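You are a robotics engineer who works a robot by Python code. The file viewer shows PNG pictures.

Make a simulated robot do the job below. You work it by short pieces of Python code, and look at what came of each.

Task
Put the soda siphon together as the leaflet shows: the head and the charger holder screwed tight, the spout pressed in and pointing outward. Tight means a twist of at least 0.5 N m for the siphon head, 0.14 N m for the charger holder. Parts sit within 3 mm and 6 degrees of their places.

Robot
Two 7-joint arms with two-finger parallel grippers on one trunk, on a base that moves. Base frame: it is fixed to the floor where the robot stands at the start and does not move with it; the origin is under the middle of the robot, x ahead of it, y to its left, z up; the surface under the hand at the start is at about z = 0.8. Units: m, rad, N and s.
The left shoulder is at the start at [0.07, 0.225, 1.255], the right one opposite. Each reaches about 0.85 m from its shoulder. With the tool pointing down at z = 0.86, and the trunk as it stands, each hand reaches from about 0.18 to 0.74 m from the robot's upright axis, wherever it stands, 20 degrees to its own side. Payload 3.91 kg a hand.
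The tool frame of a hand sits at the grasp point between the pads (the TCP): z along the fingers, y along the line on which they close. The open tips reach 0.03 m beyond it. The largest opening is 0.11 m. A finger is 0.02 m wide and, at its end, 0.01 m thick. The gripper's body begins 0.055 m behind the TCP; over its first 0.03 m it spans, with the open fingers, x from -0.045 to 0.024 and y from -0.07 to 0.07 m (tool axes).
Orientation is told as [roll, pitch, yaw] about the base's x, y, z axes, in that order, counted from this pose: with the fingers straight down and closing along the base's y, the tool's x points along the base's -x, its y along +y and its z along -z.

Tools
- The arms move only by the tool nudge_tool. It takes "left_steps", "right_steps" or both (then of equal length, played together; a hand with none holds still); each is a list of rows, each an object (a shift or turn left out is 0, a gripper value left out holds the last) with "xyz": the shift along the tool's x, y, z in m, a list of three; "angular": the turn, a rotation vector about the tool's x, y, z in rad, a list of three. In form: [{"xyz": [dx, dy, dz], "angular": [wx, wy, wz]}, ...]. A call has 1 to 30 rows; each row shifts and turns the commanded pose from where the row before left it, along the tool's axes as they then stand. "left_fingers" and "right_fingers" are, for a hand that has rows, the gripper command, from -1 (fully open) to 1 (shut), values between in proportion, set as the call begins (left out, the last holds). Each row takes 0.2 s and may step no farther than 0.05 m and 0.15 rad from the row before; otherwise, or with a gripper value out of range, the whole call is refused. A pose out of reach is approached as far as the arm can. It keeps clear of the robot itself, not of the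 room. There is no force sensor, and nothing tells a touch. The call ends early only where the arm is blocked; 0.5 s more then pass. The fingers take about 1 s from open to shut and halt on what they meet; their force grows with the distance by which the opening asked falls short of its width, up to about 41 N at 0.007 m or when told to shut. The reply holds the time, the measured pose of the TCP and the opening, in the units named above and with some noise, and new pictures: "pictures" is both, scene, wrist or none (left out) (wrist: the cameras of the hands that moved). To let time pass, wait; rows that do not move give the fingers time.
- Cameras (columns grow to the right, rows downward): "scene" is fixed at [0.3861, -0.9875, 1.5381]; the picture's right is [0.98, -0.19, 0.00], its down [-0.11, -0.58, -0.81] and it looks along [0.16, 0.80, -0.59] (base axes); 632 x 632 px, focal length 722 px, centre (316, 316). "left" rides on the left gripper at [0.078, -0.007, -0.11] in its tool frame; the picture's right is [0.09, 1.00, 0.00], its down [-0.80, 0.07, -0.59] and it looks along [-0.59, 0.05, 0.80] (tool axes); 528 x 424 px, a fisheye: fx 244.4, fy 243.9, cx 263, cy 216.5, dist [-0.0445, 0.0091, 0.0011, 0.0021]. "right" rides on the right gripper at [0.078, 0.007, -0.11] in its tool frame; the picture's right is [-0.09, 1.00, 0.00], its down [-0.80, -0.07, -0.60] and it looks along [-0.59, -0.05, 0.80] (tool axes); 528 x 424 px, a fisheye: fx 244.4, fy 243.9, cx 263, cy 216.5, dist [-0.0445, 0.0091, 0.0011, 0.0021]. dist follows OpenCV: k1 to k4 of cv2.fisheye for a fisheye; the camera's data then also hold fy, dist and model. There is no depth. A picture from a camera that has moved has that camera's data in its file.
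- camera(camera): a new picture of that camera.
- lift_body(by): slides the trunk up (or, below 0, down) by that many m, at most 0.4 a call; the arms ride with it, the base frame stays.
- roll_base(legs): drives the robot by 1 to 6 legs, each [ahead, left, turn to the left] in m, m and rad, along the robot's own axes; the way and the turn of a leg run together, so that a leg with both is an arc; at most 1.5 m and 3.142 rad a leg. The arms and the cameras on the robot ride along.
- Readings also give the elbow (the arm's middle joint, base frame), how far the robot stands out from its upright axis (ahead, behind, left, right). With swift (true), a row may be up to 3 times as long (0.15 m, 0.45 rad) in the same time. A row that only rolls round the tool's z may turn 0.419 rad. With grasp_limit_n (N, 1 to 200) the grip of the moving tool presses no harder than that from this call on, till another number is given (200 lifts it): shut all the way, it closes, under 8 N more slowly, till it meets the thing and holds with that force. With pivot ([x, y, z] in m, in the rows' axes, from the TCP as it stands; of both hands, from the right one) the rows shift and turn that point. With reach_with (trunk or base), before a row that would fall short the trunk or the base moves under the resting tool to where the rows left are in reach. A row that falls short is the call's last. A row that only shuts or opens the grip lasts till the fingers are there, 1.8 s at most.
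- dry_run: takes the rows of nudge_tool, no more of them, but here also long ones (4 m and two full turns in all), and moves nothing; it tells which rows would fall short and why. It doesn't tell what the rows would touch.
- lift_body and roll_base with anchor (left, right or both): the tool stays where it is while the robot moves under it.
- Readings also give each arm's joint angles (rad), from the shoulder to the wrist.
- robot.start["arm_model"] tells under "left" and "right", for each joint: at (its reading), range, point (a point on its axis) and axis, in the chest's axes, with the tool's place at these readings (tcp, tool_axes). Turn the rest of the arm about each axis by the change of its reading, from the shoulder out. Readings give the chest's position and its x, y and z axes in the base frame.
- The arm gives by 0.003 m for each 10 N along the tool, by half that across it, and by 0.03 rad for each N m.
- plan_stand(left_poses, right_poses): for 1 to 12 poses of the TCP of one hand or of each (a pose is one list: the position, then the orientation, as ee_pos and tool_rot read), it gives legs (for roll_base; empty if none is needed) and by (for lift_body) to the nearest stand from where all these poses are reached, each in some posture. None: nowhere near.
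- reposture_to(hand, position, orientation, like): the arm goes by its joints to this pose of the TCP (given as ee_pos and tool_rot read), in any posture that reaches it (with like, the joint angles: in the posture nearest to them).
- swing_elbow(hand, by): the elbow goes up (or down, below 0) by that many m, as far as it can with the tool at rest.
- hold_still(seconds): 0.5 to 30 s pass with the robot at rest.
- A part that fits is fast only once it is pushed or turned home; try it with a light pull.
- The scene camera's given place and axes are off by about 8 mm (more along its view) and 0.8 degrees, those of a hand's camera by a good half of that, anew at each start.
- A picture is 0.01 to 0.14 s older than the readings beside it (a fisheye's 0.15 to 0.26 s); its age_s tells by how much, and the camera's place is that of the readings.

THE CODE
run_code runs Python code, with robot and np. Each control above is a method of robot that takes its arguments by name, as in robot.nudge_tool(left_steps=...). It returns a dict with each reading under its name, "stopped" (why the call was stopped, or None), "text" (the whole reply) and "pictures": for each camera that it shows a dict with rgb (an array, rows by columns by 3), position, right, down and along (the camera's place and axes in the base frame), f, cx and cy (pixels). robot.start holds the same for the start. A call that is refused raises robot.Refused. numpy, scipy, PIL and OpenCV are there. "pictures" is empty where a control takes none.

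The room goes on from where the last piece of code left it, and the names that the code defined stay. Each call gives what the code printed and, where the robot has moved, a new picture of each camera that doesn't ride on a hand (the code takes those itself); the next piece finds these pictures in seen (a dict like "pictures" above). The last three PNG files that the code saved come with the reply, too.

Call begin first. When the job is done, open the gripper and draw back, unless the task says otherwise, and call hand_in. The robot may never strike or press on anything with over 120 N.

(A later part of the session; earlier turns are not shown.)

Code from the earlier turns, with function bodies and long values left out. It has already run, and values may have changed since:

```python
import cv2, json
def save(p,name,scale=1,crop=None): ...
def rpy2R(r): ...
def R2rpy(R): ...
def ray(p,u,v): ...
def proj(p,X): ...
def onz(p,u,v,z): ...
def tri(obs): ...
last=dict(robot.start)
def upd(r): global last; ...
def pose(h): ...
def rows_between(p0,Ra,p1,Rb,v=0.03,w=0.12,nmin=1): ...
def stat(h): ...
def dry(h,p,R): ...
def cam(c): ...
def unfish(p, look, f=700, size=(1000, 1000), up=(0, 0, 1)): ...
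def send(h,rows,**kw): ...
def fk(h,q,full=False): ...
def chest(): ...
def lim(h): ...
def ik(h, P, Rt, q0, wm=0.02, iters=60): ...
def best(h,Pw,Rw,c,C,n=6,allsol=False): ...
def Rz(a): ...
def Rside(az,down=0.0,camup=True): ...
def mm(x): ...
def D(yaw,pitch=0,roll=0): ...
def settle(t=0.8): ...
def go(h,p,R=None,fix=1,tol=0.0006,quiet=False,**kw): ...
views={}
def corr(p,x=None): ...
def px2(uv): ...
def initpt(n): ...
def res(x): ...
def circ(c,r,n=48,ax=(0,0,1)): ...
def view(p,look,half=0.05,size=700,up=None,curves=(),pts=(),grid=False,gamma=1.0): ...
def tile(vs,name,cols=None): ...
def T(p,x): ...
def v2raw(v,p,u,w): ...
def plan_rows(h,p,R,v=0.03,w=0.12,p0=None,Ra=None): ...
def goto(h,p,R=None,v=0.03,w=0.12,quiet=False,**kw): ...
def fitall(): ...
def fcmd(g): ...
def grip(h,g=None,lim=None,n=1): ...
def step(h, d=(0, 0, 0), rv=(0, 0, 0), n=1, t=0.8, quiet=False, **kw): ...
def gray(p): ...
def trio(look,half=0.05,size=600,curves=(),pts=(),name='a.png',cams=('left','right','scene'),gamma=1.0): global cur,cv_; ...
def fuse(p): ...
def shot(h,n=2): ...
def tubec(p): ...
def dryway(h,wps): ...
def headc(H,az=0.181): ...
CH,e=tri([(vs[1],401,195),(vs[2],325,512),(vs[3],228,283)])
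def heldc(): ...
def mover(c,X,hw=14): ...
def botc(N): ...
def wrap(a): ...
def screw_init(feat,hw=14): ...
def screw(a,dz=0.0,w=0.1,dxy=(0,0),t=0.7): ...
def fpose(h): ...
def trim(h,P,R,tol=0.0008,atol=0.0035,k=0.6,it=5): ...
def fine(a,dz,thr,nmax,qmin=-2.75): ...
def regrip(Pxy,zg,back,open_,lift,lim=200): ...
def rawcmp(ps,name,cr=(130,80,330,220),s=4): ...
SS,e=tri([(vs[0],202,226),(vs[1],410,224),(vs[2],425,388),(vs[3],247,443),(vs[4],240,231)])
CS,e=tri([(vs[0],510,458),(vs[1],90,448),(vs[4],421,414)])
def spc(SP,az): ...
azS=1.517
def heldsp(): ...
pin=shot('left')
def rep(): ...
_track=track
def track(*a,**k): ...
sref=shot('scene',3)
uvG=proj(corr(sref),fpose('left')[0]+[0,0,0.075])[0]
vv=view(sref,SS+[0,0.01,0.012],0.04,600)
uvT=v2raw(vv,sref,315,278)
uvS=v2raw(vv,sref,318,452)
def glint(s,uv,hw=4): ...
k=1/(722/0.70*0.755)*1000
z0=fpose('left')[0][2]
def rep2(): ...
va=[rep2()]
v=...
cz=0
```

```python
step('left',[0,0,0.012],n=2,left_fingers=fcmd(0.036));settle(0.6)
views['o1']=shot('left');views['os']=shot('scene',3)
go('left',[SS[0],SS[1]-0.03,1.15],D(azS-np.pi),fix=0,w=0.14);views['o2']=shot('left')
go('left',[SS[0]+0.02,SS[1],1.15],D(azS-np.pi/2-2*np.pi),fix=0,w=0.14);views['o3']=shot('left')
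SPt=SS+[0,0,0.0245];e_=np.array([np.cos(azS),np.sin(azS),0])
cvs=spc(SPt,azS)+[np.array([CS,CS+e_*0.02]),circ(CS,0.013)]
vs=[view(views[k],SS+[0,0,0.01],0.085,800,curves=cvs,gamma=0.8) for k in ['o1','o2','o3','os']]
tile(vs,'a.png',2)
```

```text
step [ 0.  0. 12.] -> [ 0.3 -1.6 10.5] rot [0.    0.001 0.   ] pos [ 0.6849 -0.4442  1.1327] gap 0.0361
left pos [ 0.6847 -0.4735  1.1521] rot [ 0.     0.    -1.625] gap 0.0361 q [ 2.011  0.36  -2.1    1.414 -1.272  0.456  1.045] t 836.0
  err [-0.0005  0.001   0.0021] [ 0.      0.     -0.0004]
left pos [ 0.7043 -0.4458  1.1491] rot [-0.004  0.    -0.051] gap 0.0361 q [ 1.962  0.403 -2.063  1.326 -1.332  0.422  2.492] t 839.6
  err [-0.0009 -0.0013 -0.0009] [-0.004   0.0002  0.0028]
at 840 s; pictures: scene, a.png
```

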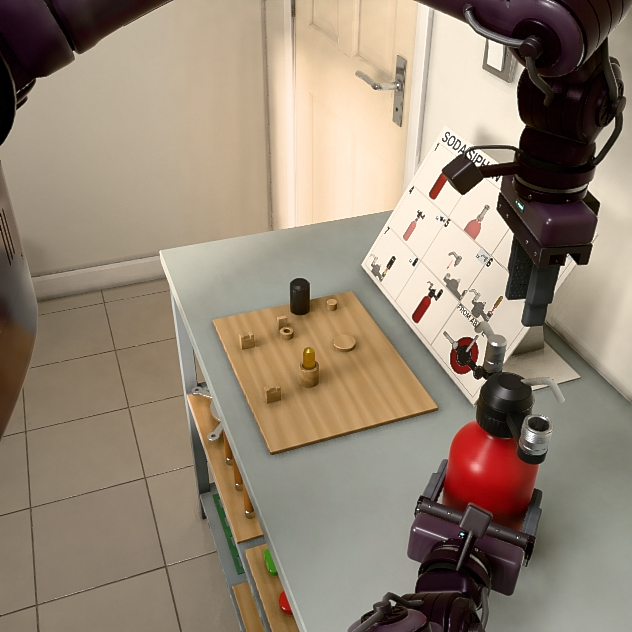

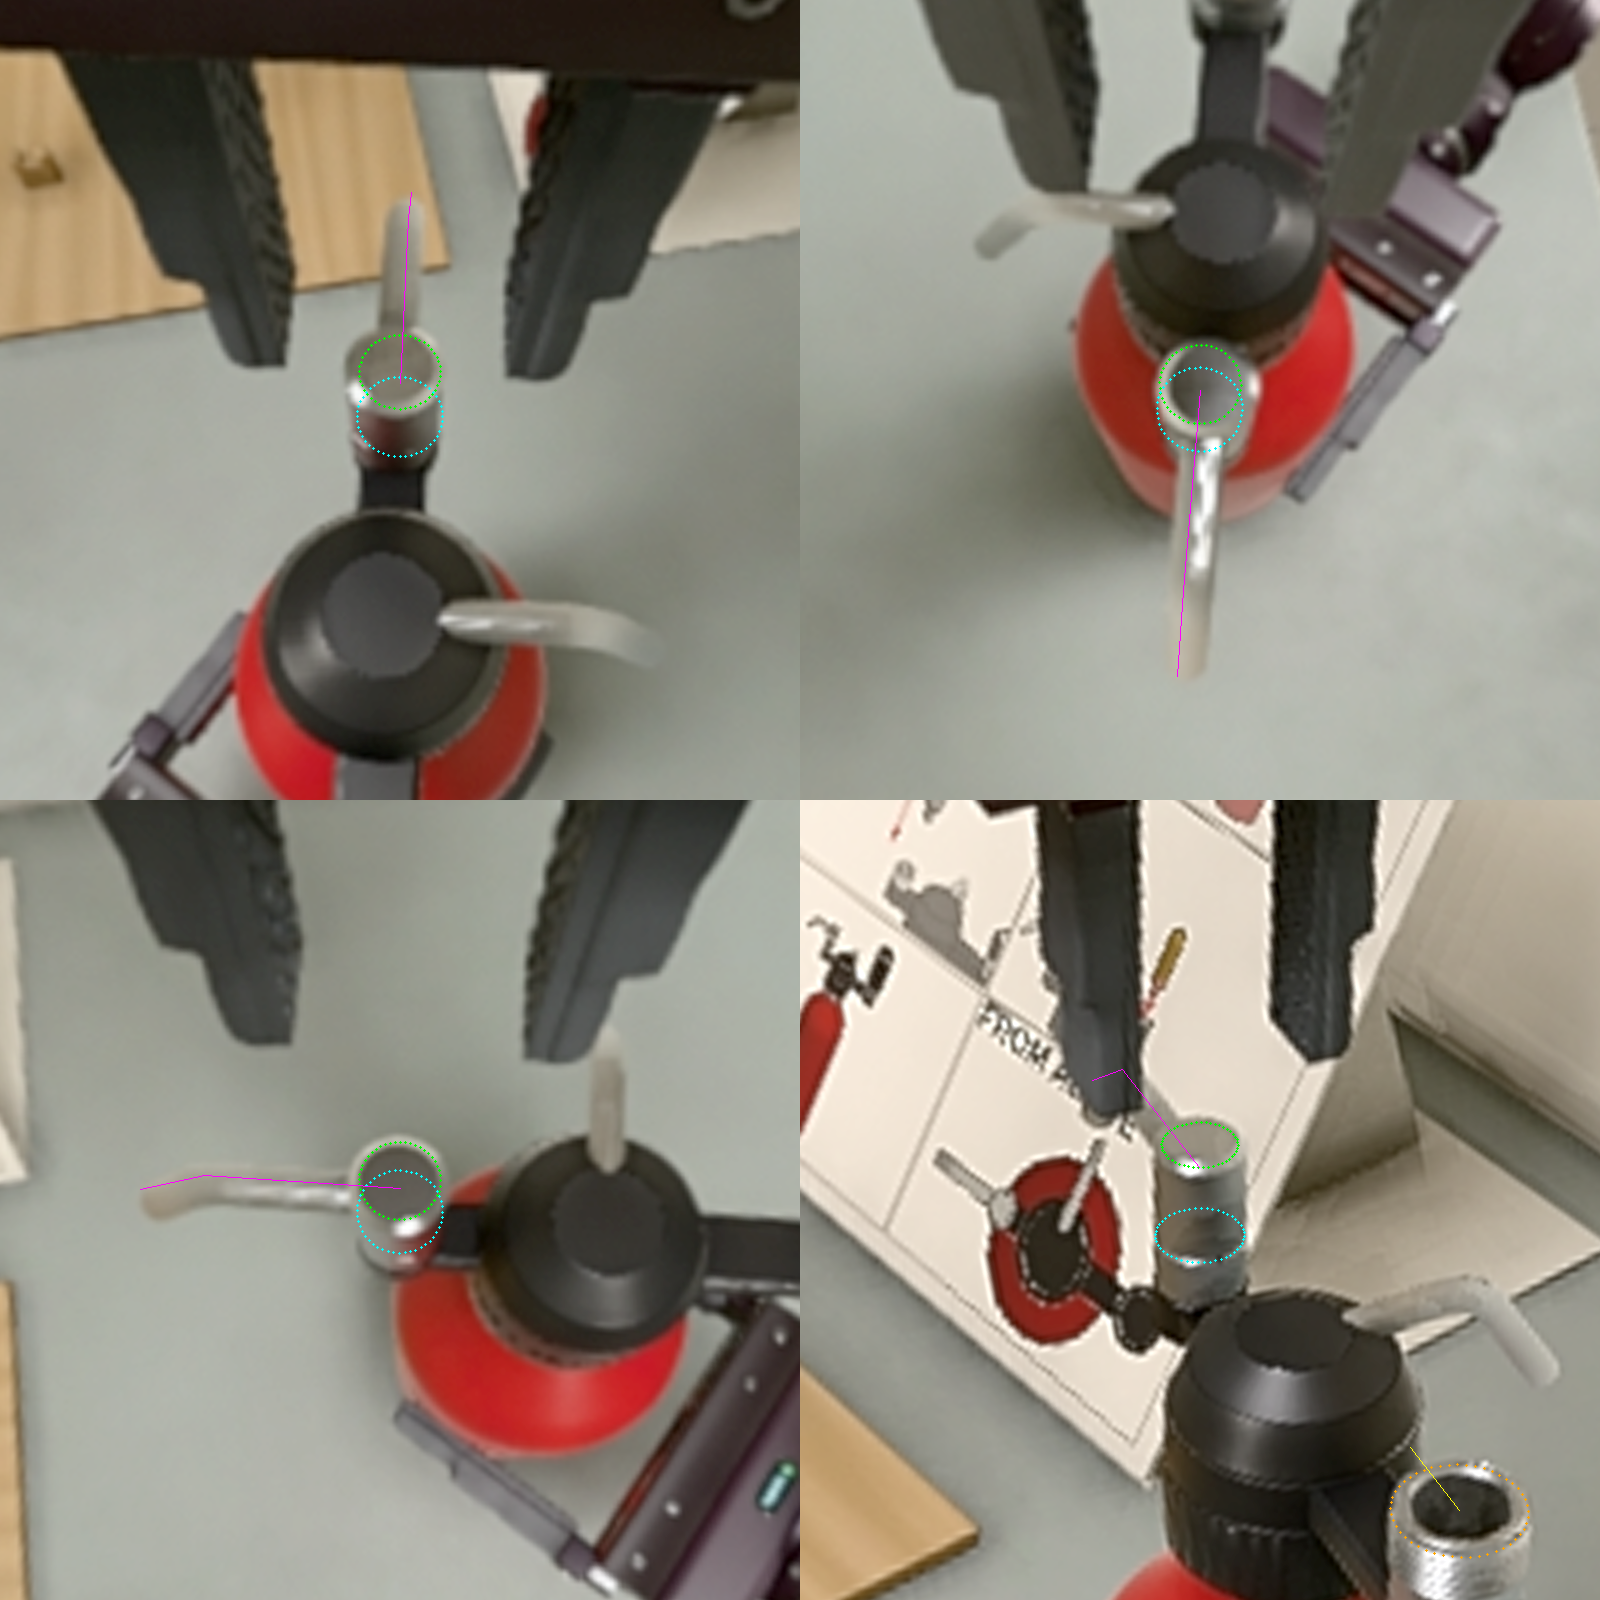

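```python
go('left',[SS[0],SS[1],1.135],D(azS-np.pi),fix=0,w=0.14,left_fingers=fcmd(0.032))
trim('left',[SS[0],SS[1],1.125],D(azS-np.pi),tol=0.001,it=2)
step('left',[0,0,1.096-fpose('left')[0][2]],n=5)
trim('left',[SS[0],SS[1],1.096],D(azS-np.pi),tol=0.0008,it=4)
def sv(): return view(shot('scene',3),SS+[0,0,0.008],0.03,450,gamma=0.7)
va=[sv()]
grip('left',None,lim=2);settle(1.0);print(last['left_finger_gap']);va.append(sv())
step('left',[0,0,0.004],n=4);va.append(sv())
step('left',[0,0,0.003],n=4);va.append(sv())
tile(va,'a.png')
```

```text
left pos [ 0.6857 -0.4453  1.1355] rot [ 0.004  0.001 -1.626] gap 0.0321 q [ 2.063  0.401 -2.229  1.477 -1.162  0.482  1.056] t 843.2
  err [ 0.0005 -0.0008  0.0005] [ 0.0008 -0.004  -0.0014]
trim 2 err mm [1.6 0.6 0.1] rot [ 0.0019 -0.0035 -0.002 ]
step [  0.      0.    -29.129] -> [ -0.2  -1.3 -27.1] rot [ 0.     0.001 -0.002] pos [ 0.6862 -0.4452  1.0981] gap 0.0321
trim 4 err mm [-0.7 -0.4 -0.9] rot [0.0057 0.0001 0.0006]
gap 0.0192
0.0192
step [0. 0. 4.] -> [0.  1.8 2. ] rot [0. 0. 0.] pos [ 0.6837 -0.4439  1.0971] gap 0.0191
step [0. 0. 3.] -> [ 0.5 -0.2  3.8] rot [-0.002  0.    -0.001] pos [ 0.6842 -0.4441  1.1009] gap 0.0191
at 861 s; pictures: scene, a.png
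```

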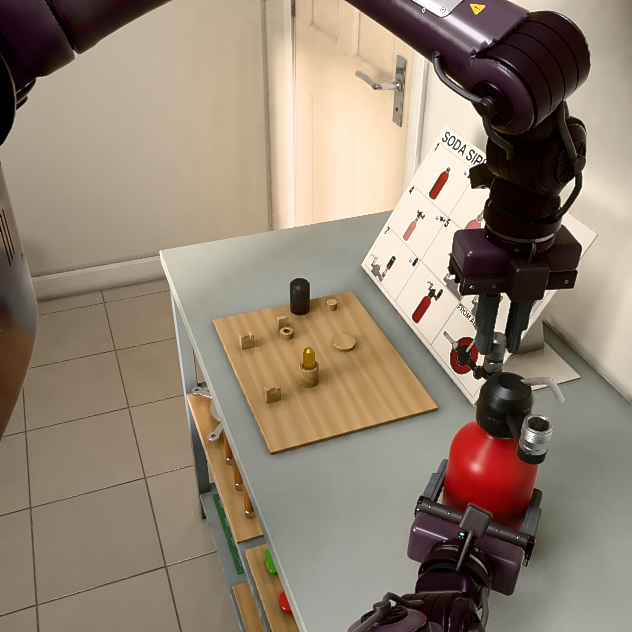

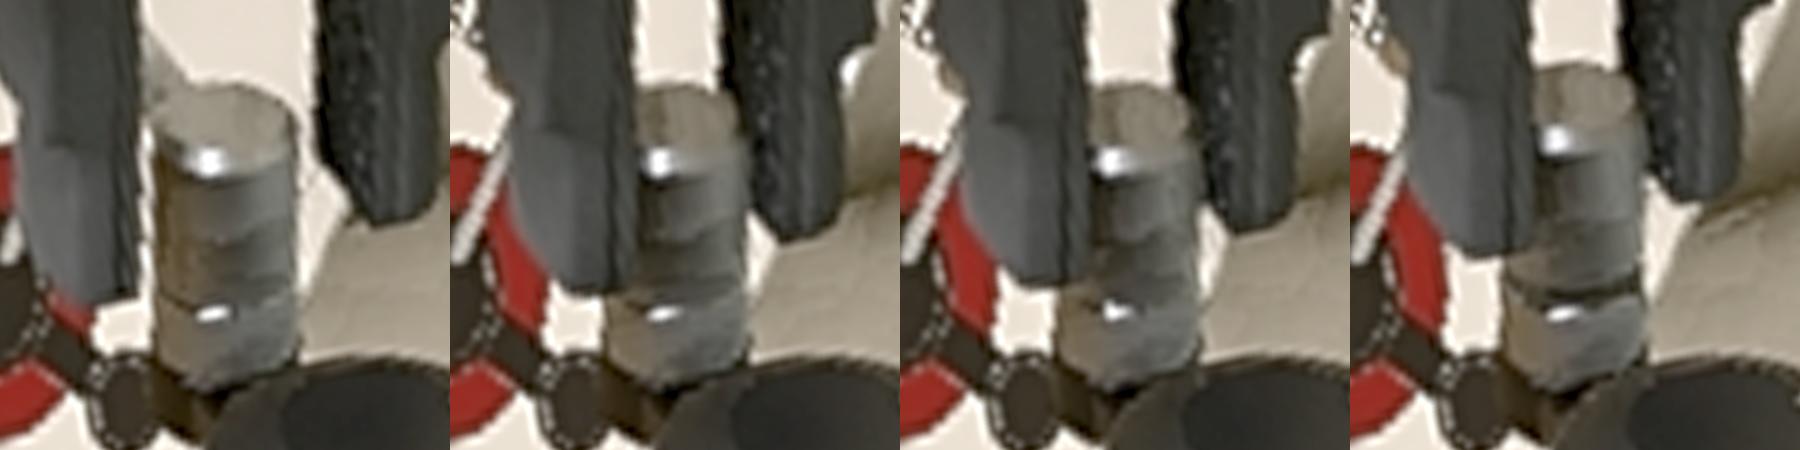

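```python
step('left',[0,0,-0.005],n=4);va=[sv()]
grip('left',0.036,lim=20)
step('left',[0,0,0.03],n=5);va.append(sv())
grip('left',0.0,lim=20)
trim('left',[SS[0],SS[1],1.121],D(azS-np.pi),tol=0.001,it=3)
z0=fpose('left')[0][2];cz=0
while cz<(z0-1.1135)*1000+6:
    step('left',[0,0,-0.002],n=1,t=0.5,quiet=True);cz+=2;print(cz,fpose('left')[0])
settle(1.0);va.append(sv())
step('left',[0,0,cz/1000+0.008],n=6);settle(2);va.append(sv())
tile(va,'a.png')
```

```text
step [ 0.  0. -5.] -> [-1.3 -0.7 -3. ] rot [ 0.002 -0.    -0.   ] pos [ 0.6829 -0.4448  1.0979] gap 0.0191
gap 0.0363
step [ 0.  0. 30.] -> [ 0.5 -1.6 31.1] rot [0. 0. 0.] pos [ 0.6839 -0.4458  1.1288] gap 0.0363
gap 0.0
trim 3 err mm [-2.2 -0.8  0.3] rot [-0.001 -0.003  0.   ]
2 [ 0.6836 -0.4445  1.1188]
4 [ 0.6825 -0.4448  1.1169]
6 [ 0.683  -0.443   1.1149]
8 [ 0.684  -0.4435  1.1147]
10 [ 0.6841 -0.4434  1.1147]
12 [ 0.6841 -0.4439  1.1152]
14 [ 0.6842 -0.4438  1.1152]
step [ 0.  0. 22.] -> [-1.4 -0.9 14.8] rot [ 0.     0.002 -0.001] pos [ 0.6829 -0.4447  1.1302] gap 0.0
at 885 s; pictures: scene, a.png
```

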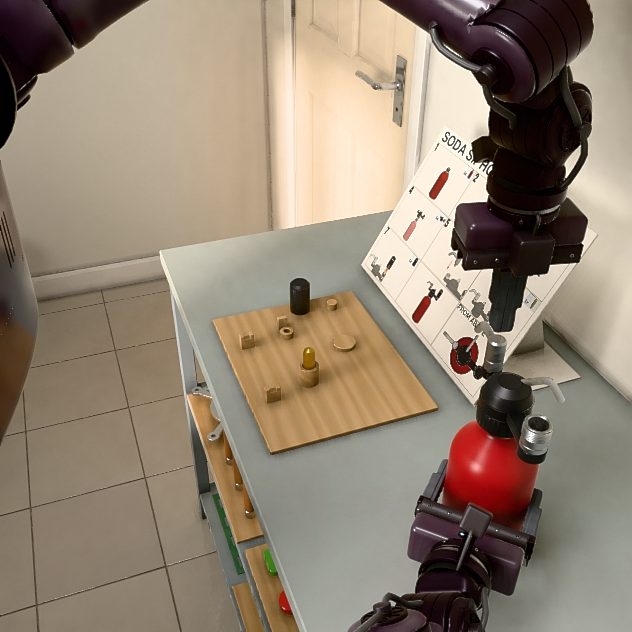

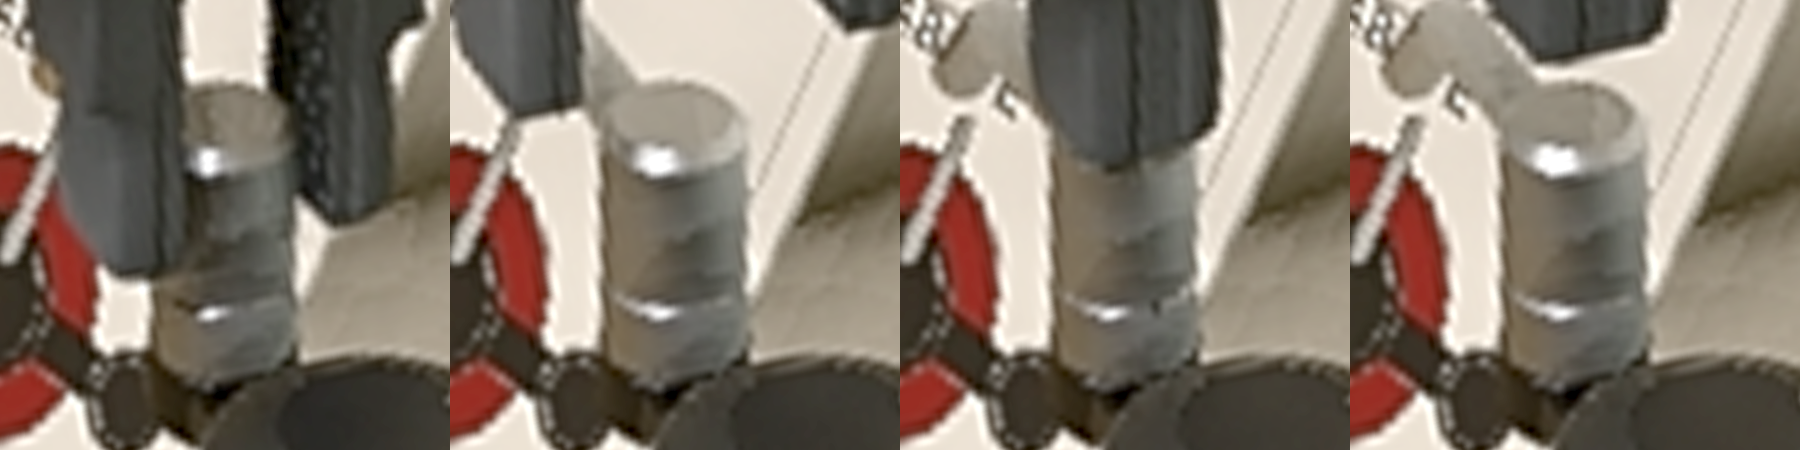

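```python
grip('left',0.042,lim=20)
Pt_=np.array([SS[0]+0.005,SS[1],1.107])
step('left',Pt_-fpose('left')[0],n=4)
trim('left',Pt_,D(azS-np.pi),tol=0.0012,it=2)
def both(): 
    s=shot('scene',4);p=shot('left',3);return s,p
def lv(p): return view(p,SS+[0,0,0.015],0.03,450,gamma=0.7)
s0_,p0_=both()
grip('left',0.022,lim=1);settle(2.0);print(last['left_finger_gap'])
s1_,p1_=both()
grip('left',0.042,lim=20)
s2_,p2_=both()
tile([view(s,SS+[0,0,0.008],0.03,450,gamma=0.7) for s in (s0_,s1_,s2_)]+[lv(dict(p0_,rgb=p['rgb'])) for p in (p0_,p1_,p2_)],'a.png',3)
```

```text
gap 0.0422
step [  6.0183  -0.093  -23.1405] -> [  4.5  -0.1 -22.2] rot [0. 0. 0.] pos [ 0.6885 -0.4447  1.1081] gap 0.0422
trim 2 err mm [ 0.9 -0.4 -0.8] rot [-0.0005 -0.0004  0.0005]
gap 0.0276
0.0276
gap 0.0416
at 900 s; pictures: scene, a.png
```

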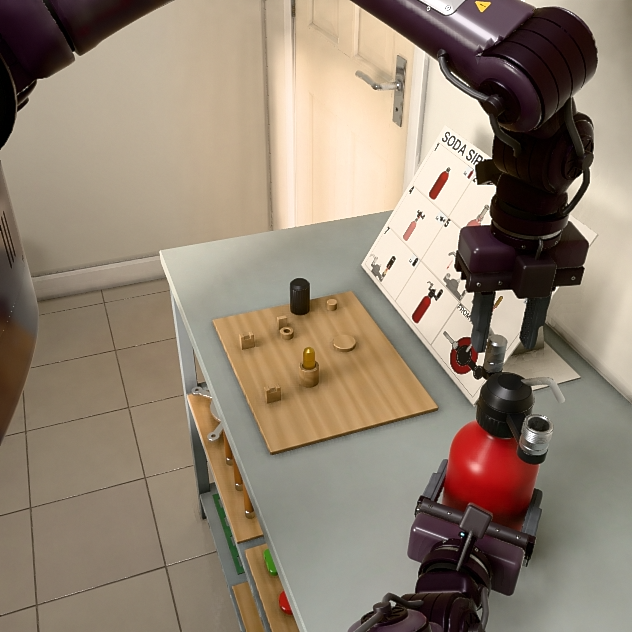

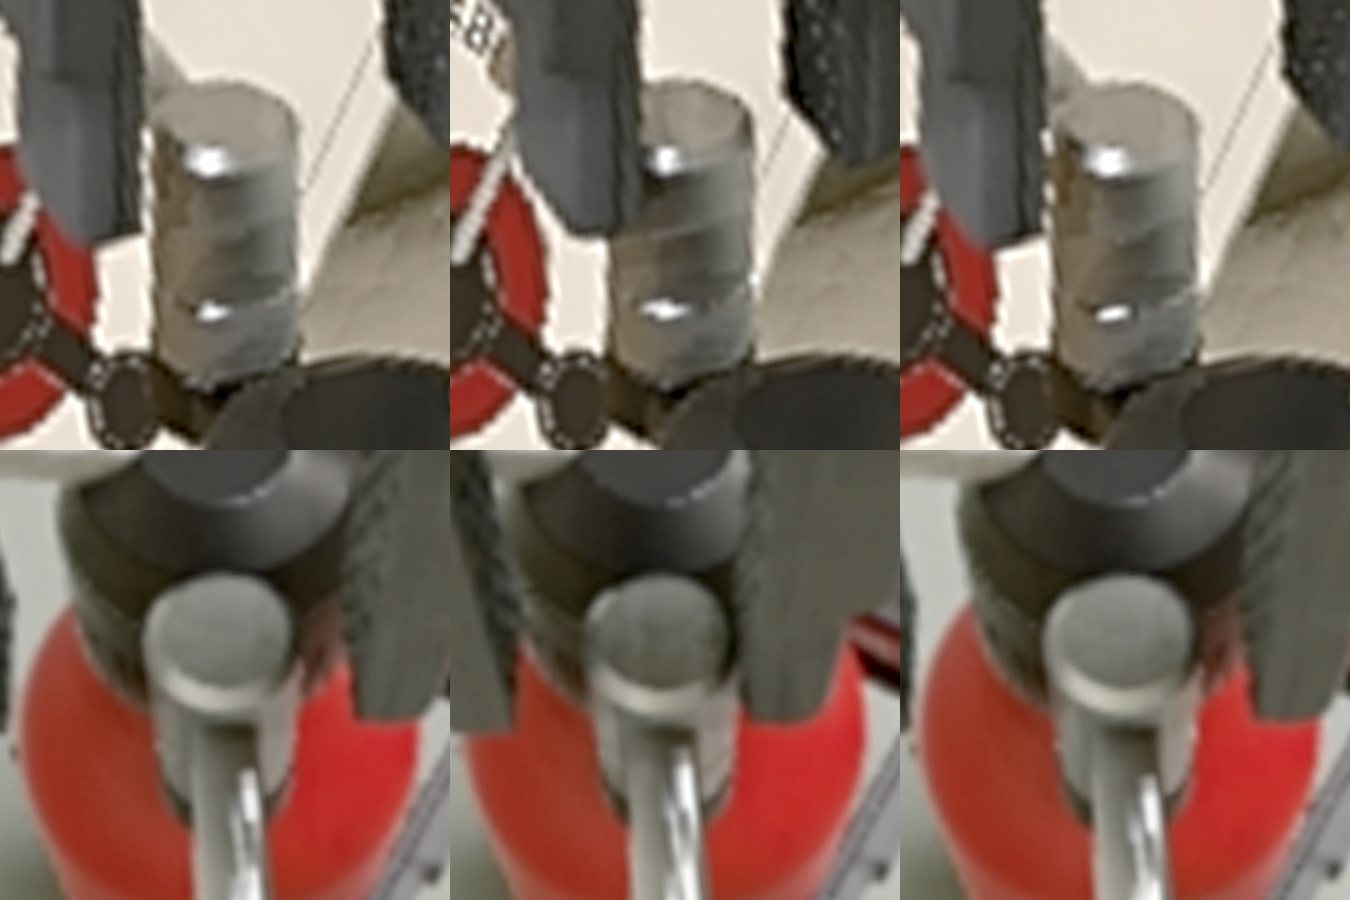

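```python
step('left',[0,0,0.05],n=4,grasp_limit_n=200)
goto('left',[0.62,-0.3,1.14],D(-1.4),quiet=True,left_fingers=fcmd(0.04))
go('left',[CH[0],CH[1],0.94],D(-1.4),fix=0);views['c1']=shot('left')
go('left',[CH[0]-0.02,CH[1],0.92],D(0.1),fix=0);views['c2']=shot('left');views['cs']=shot('scene',3)
def chc(C): return [circ(C,0.009),circ(C-[0,0,0.024],0.009),circ(C-[0,0,0.024],0.016),circ([C[0],C[1],0.807],0.016)]
vs=[view(views[k],CH-[0,0,0.02],0.05,600,curves=chc(CH),pts=[CH]) for k in ['c1','c2','cs','f','t1','r3']]
tile(vs,'a.png',3)
```

```text
step [ 0.  0. 50.] -> [ 0.7  0.7 48. ] rot [0.    0.001 0.   ] pos [ 0.6896 -0.4444  1.1542] gap 0.0416
left pos [ 0.5382 -0.1622  0.9436] rot [ 0.001  0.    -1.4  ] gap 0.0395 q [ 1.651  1.354 -2.18   1.756 -1.042 -0.08   0.634] t 909.3
  err [ 0.0014 -0.0011  0.0036] [ 0.0002 -0.001   0.    ]
left pos [ 0.5134 -0.1611  0.9202] rot [-0.001  0.004  0.094] gap 0.0395 q [ 1.459  1.389 -2.059  1.77  -0.984 -0.133  2.096] t 913.1
  err [-0.0034 -0.      0.0002] [-0.0014  0.0039 -0.006 ]
at 913 s; pictures: scene, a.png
```

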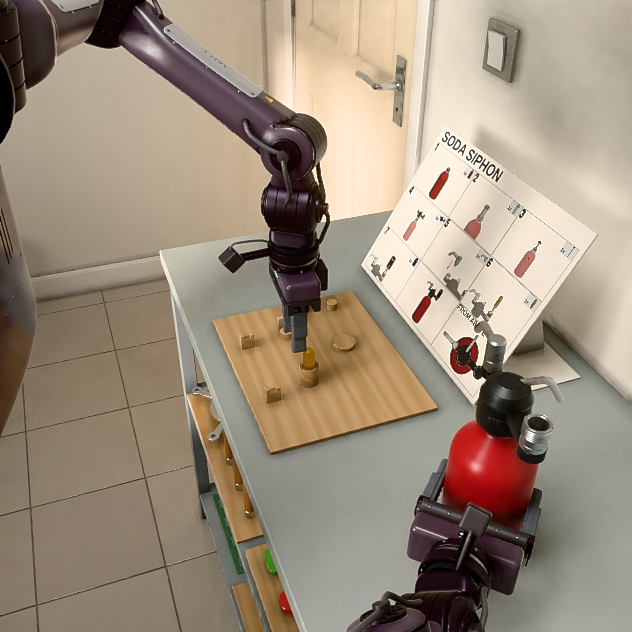

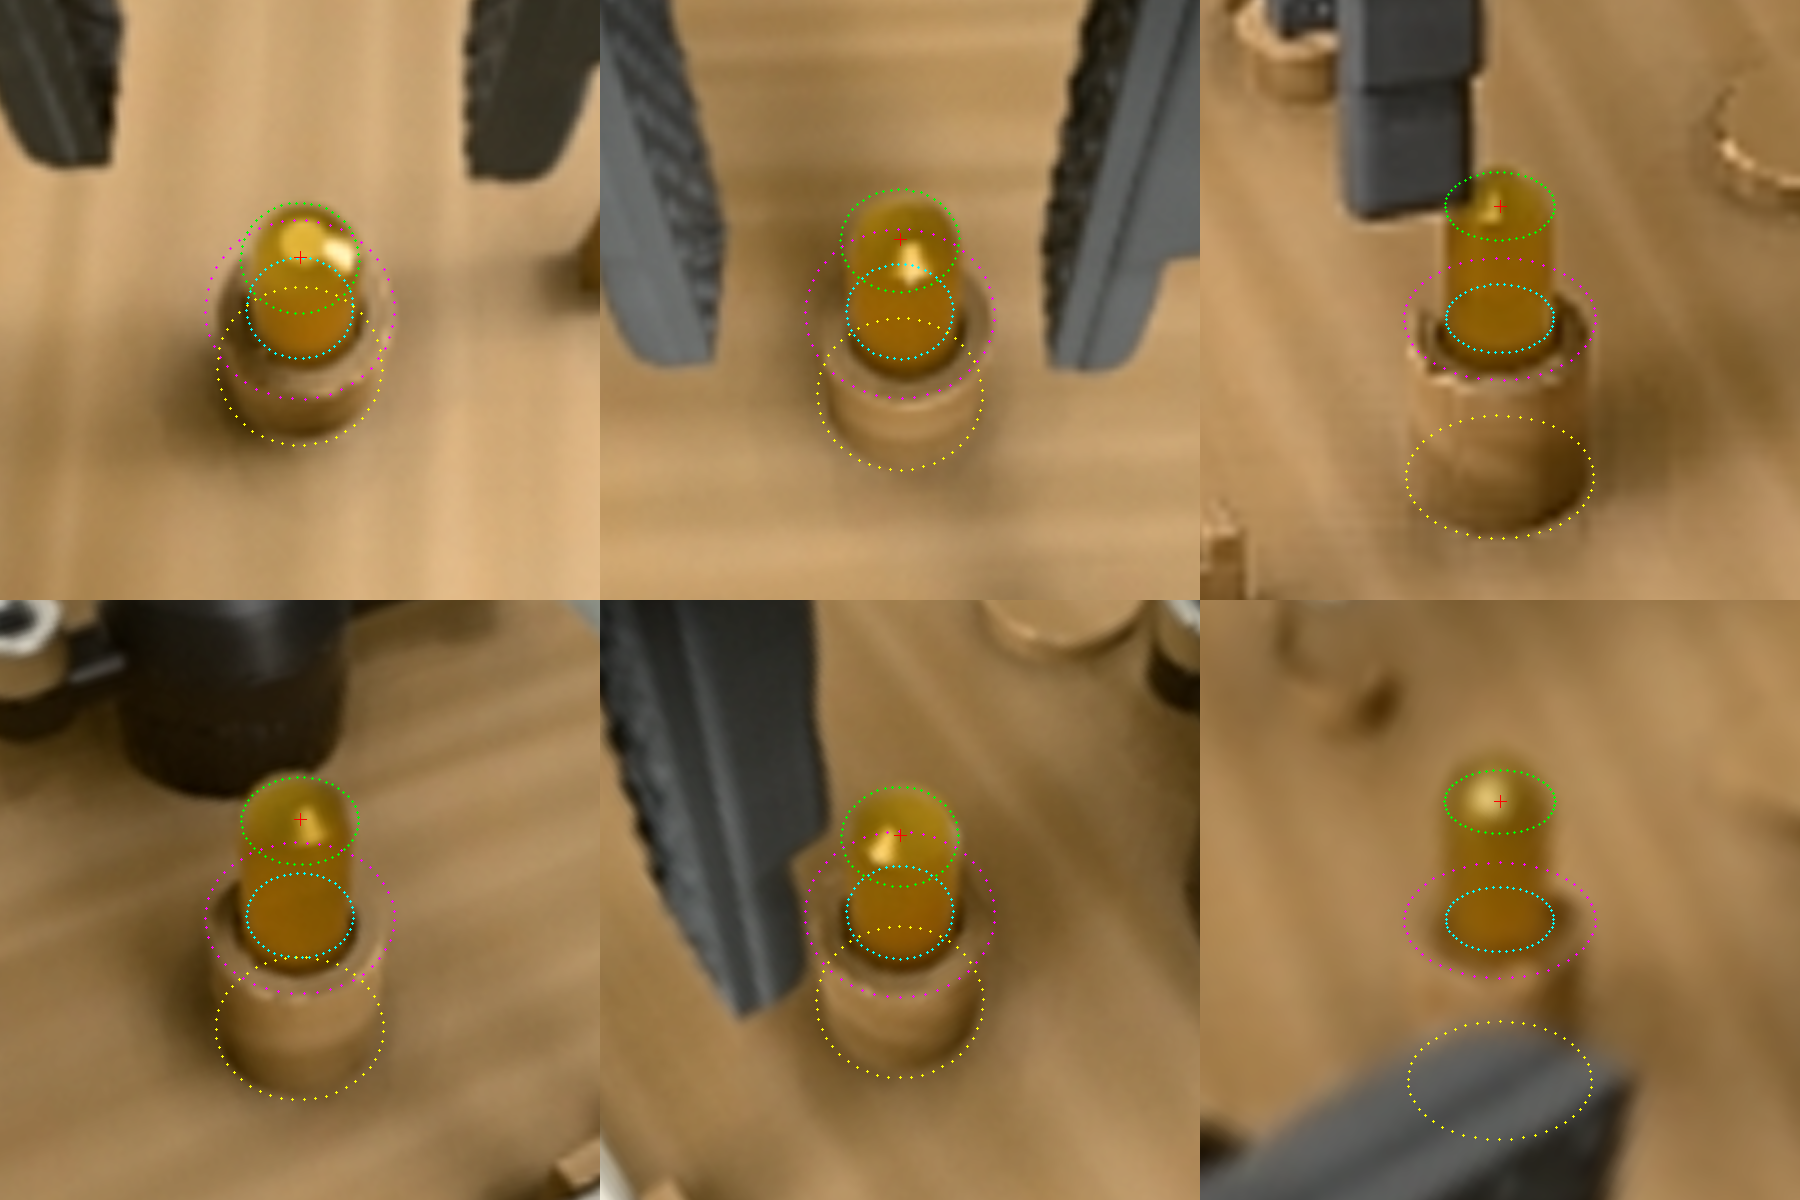

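```python
CH=np.array([0.5367,-0.1613,0.8645]);yC=-0.6
go('left',[CH[0],CH[1],0.915],D(yC),fix=0,left_fingers=fcmd(0.036))
trim('left',[CH[0],CH[1],0.912],D(yC),tol=0.001,it=2)
trio(CH-[0,0,0.01],0.04,500,curves=chc(CH),cams=('left','scene'));va=list(cv_.values())
step('left',[0,0,0.878-fpose('left')[0][2]],n=5)
trim('left',[CH[0],CH[1],0.878],D(yC),it=4)
trio(CH-[0,0,0.01],0.04,500,curves=chc(CH),cams=('left','scene'));va+=list(cv_.values())
tile(va,'a.png',2)
```

```text
left pos [ 0.5378 -0.1616  0.914 ] rot [ 0.003 -0.006 -0.596] gap 0.0358 q [ 1.529  1.311 -2.145  1.7   -0.953 -0.093  1.422] t 915.6
  err [ 0.0011 -0.0003 -0.001 ] [-0.0009 -0.0066  0.004 ]
trim 2 err mm [-0.1  0.9 -0.9] rot [0.0022 0.0022 0.0037]
step [  0.       0.     -33.1316] -> [  1.1   0.6 -32.4] rot [0. 0. 0.] pos [ 0.5371 -0.1602  0.8796] gap 0.0358
trim 4 err mm [ 0.1  0.4 -0.5] rot [-0.0012  0.0044  0.0014]
at 924 s; pictures: scene, a.png
```

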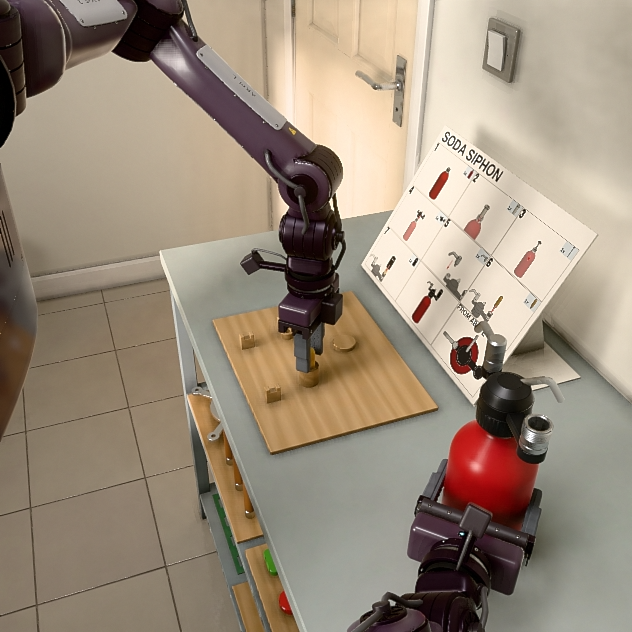

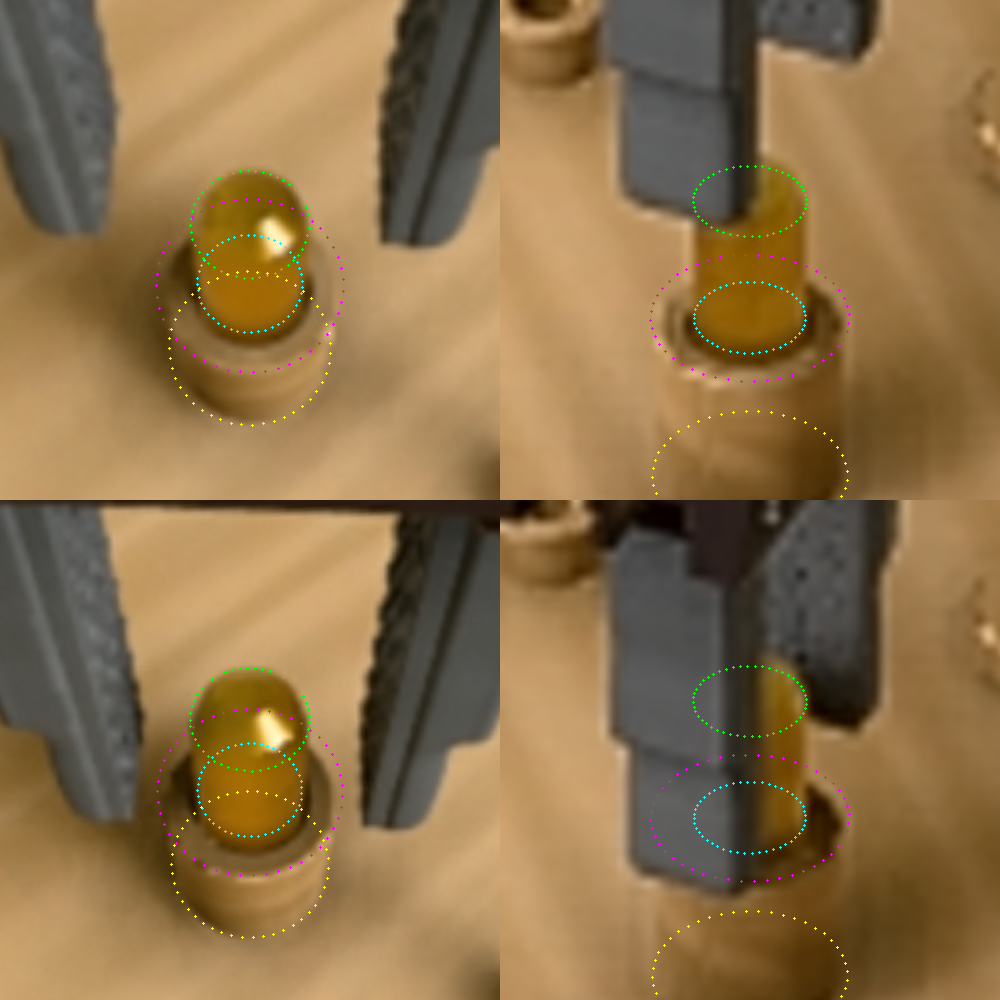

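```python
grip('left',None,lim=20);pgc=shot('left');print(pgc['tcp'])
step('left',[0,0,0.04],n=8)
step('left',[0,0,0.03],n=3)
p=shot('left');v0=view(shot('scene',3),T(p,[0,0,0.05])[0],0.05,600,curves=[circ(T(p,[0,0,0.07])[0],0.004)])
goto('left',[0.58,-0.25,1.18],D(yC),quiet=True)
goto('left',[0.63,-0.50,1.19],D(yC),quiet=True)
go('left',[CS[0],CS[1],1.165],D(yC),fix=0)
def heldch():
    p=shot('left');print('tcp',p['tcp'],R2rpy(p['Rt']));a=p['Rt'][:,2]
    return [circ(T(p,[0,0,0.05])[0],0.009,ax=a),circ(T(p,[0,0,0.07])[0],0.004,ax=a),circ(CS,0.0135),circ(CS,0.0098)]
trio(CS+[0,0,0.025],0.05,600,curves=heldch(),cams=('left','scene'))
tile([v0]+list(cv_.values()),'a.png')
```

```text
gap 0.0166
[ 0.5365 -0.1623  0.8777]
step [ 0.  0. 40.] -> [ 0.1  1.5 40.6] rot [0. 0. 0.] pos [ 0.5364 -0.1604  0.9186] gap 0.0166
step [ 0.  0. 30.] -> [ 1.  -2.6 29.5] rot [0. 0. 0.] pos [ 0.5374 -0.163   0.9481] gap 0.0166
left pos [ 0.6776 -0.5618  1.1653] rot [ 0.002  0.002 -0.606] gap 0.0166 q [ 2.042  0.108 -2.122  1.288 -1.225  0.579  2.197] t 937.7
  err [-0.0014 -0.002   0.0003] [ 0.0028  0.0005 -0.006 ]
tcp [ 0.6773 -0.562   1.1657] [ 0.0021  0.0022 -0.6072]
at 938 s; pictures: scene, a.png
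```

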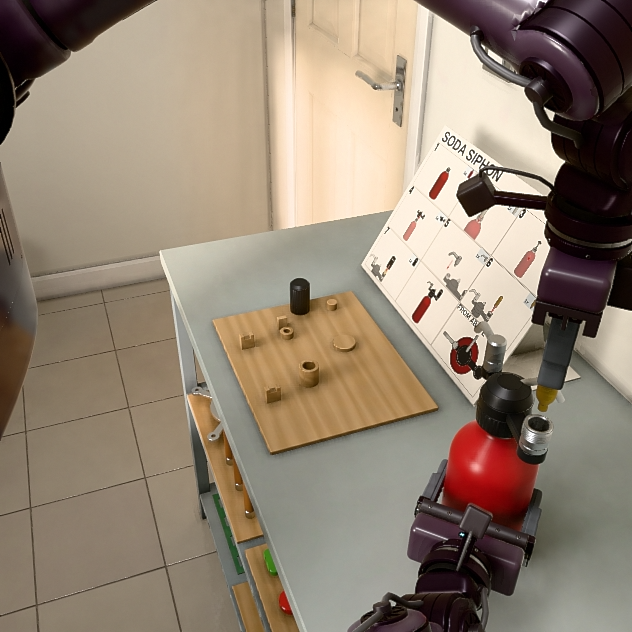

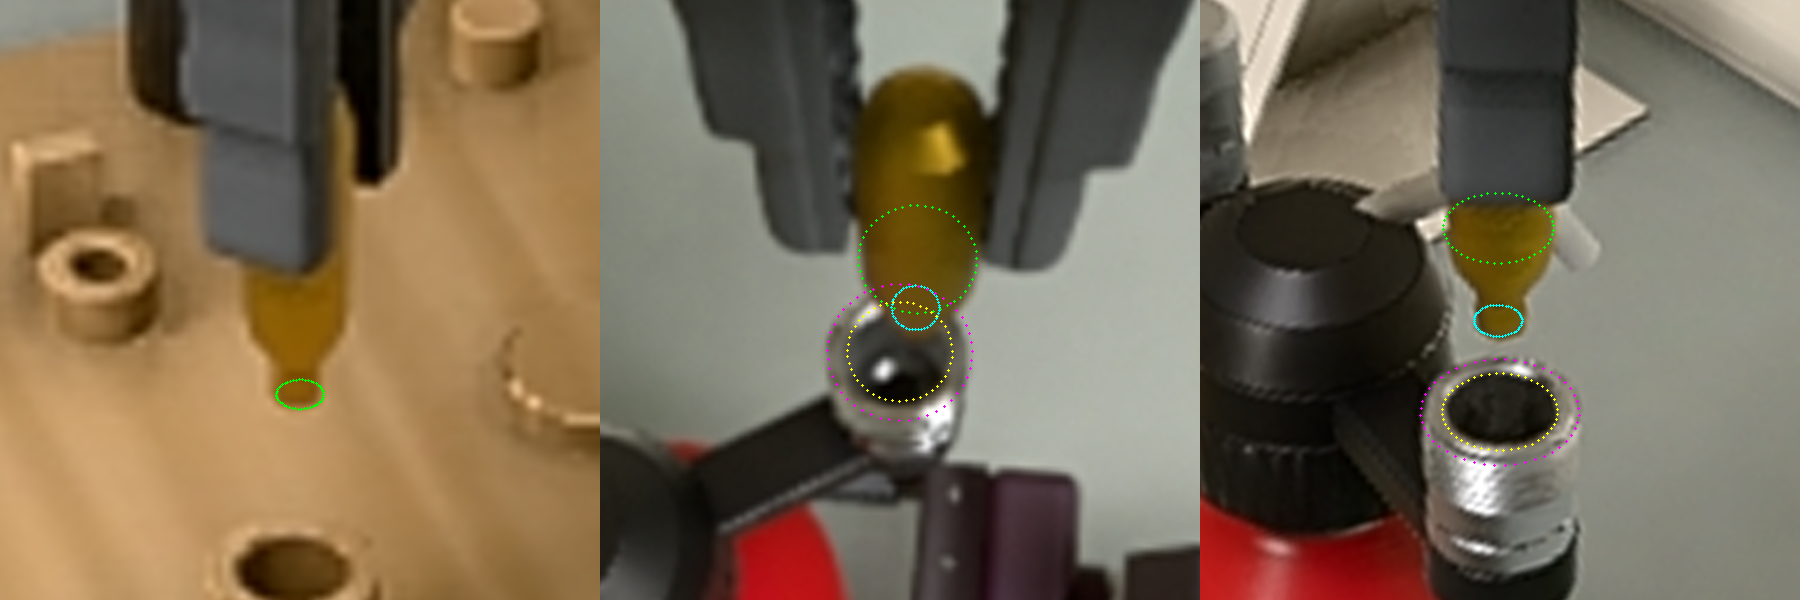

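```python
step('left',[0.0017,0.0025,-0.022],n=5)
trio(CS+[0,0,0.01],0.035,600,curves=heldch(),cams=('left','scene'))
```

```text
step [  1.7   2.5 -22. ] -> [  0.7   2.6 -19.5] rot [ 0.002 -0.001 -0.   ] pos [ 0.6783 -0.5592  1.1458] gap 0.0166
tcp [ 0.6793 -0.5593  1.1456] [ 0.0037  0.0029 -0.6067]
at 940 s; pictures: scene, a.png
```

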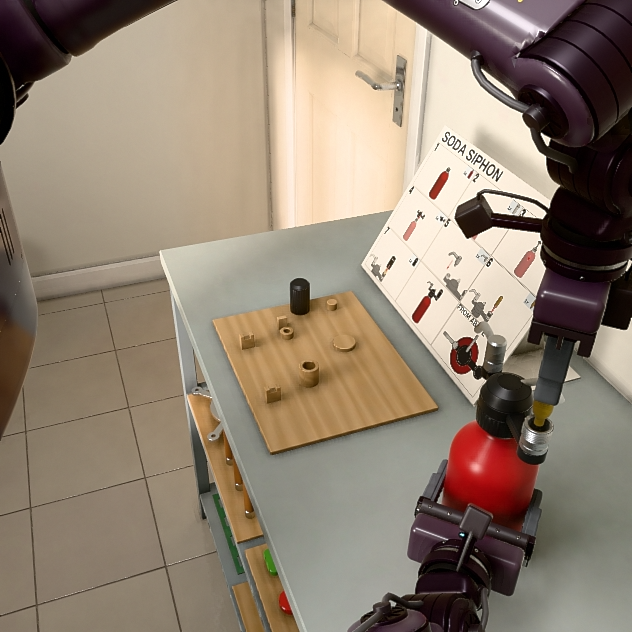

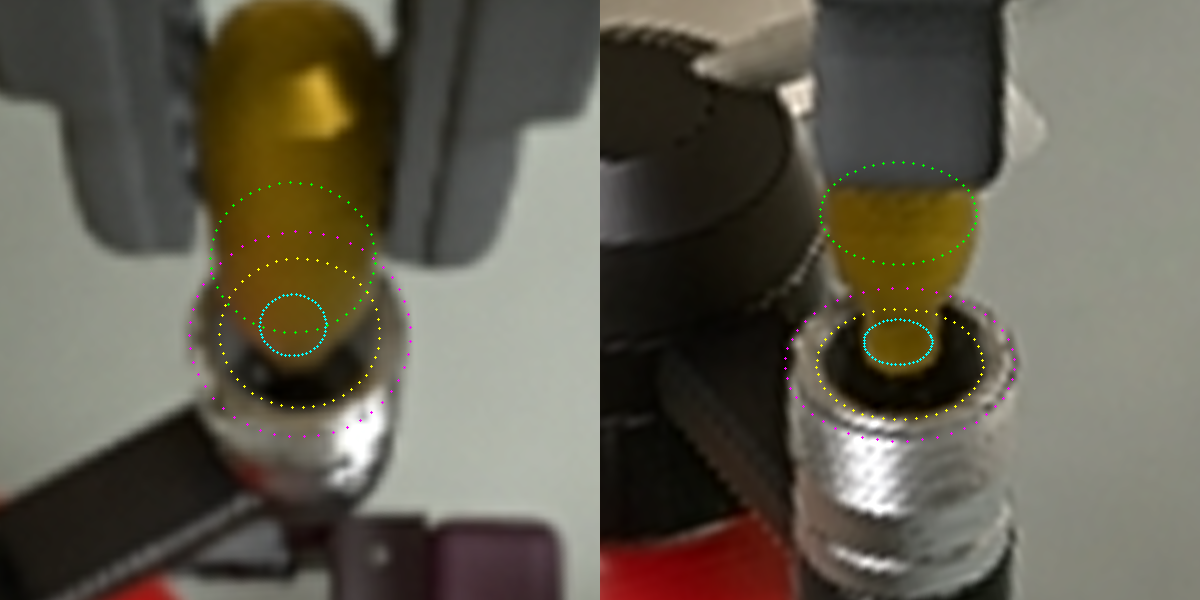

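```python
z0=fpose('left')[0][2];cz=0
fb=mover('scene',CS-[0,0,0.022],10)
pin=shot('left');uvs=proj(corr(pin),T(pin,[0,0,0.012]))[0]
step('left',[-0.0002,-0.0004,-0.016],n=6,quiet=True);cz=16;va=[]
def repc():
    p=shot('left');dz=(z0-p['tcp'][2])*1000
    print('cmd',cz,'dz %.1f'%dz,p['tcp'],'slip',track(pin,p,uvs,10).round(2),'socket',fb().round(2));return dz
repc();va.append(view(shot('scene'),CS+[0,0,0.0],0.035,450))
for i in range(7):
    step('left',[0,0,-0.0025],n=2,t=0.6,quiet=True);cz+=2.5
    if cz-repc()>2.6: break
trio(CS+[0,0,0.0],0.035,450,cams=('left','scene'));tile(va+list(cv_.values()),'a.png')
```

```text
cmd 16 dz 17.6 [ 0.6782 -0.5588  1.128 ] slip [-0.05 -0.17] socket [-0.03 -0.2 ]
cmd 18.5 dz 20.3 [ 0.679  -0.5597  1.1253] slip [-0.06 -0.19] socket [0.   0.38]
cmd 21.0 dz 22.4 [ 0.6789 -0.5599  1.1232] slip [-0.04 -0.2 ] socket [-0.16 -0.3 ]
cmd 23.5 dz 24.9 [ 0.6788 -0.56    1.1207] slip [-0.1  -0.22] socket [-0.27 -0.28]
cmd 26.0 dz 26.9 [ 0.678  -0.5601  1.1187] slip [-0.13 -0.23] socket [-0.37 -0.33]
cmd 28.5 dz 28.6 [ 0.6784 -0.5596  1.117 ] slip [-0.09 -0.21] socket [-0.37 -0.32]
cmd 31.0 dz 28.8 [ 0.6782 -0.5593  1.1168] slip [-0.11 -0.24] socket [-0.33 -0.42]
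cmd 33.5 dz 28.3 [ 0.6785 -0.5609  1.1173] slip [-0.16 -0.31] socket [-0.31 -0.74]
at 951 s; pictures: scene, a.png
```

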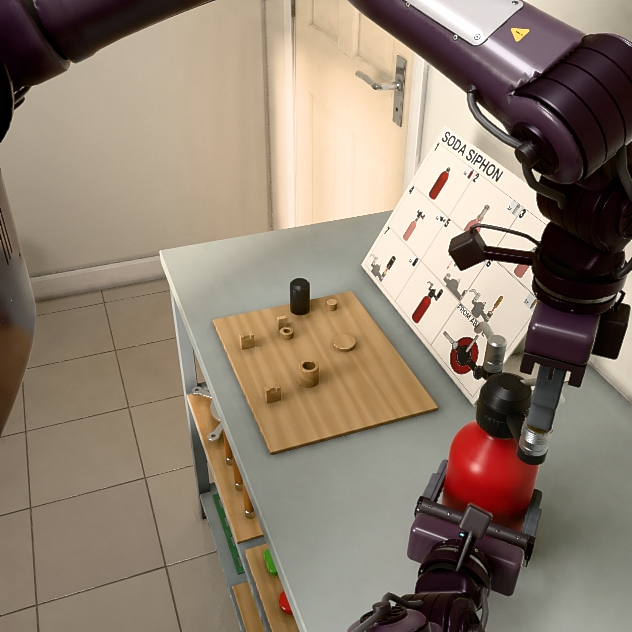

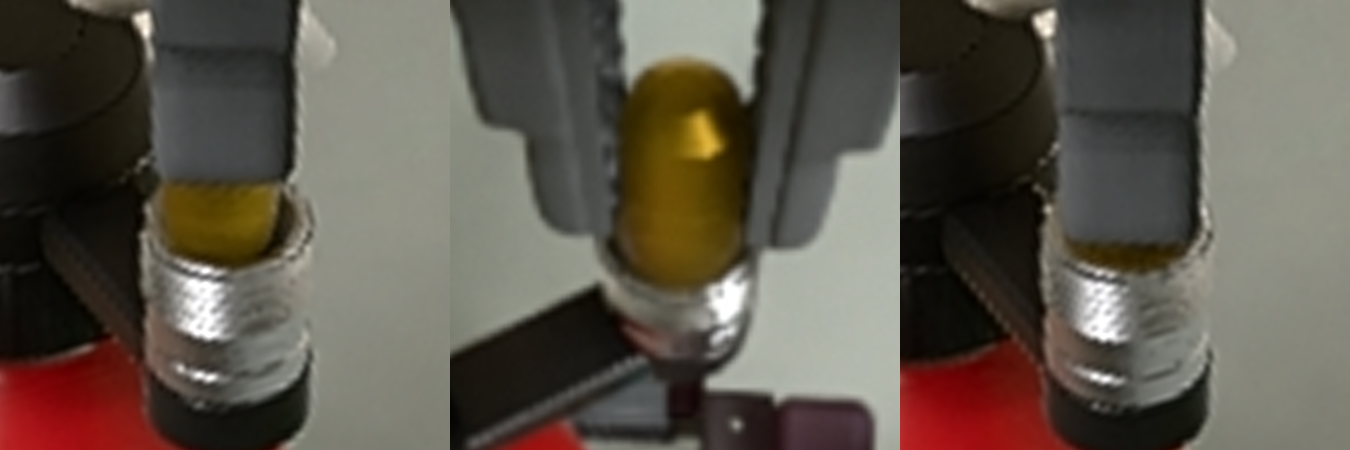

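```python
step('left',[0,0,0.005],n=2)
grip('left',0.036)
step('left',[0,0,0.045],n=5)
trio(CS+[0,0,0.01],0.045,600,cams=('left','scene'),curves=[circ(CS,0.0135),circ(CS+[0,0,0.031],0.009)])
vs=[view(views[k],CS,0.025,600,gamma=0.7,curves=[circ(CS,0.0098),circ(CS-[0,0,0.018],0.005),circ(CS-[0,0,0.026],0.005)]) for k in ['k1','k2']]
tile(list(cv_.values())+vs,'a.png',2)
```

```text
step [0. 0. 5.] -> [-1.2  1.1 -1.9] rot [ 0.001  0.002 -0.   ] pos [ 0.6766 -0.5594  1.1151] gap 0.0166
gap 0.0356
step [ 0.  0. 45.] -> [ 1.4  0.3 47.6] rot [0. 0. 0.] pos [ 0.6795 -0.5603  1.1627] gap 0.0356
at 956 s; pictures: scene, a.png
```

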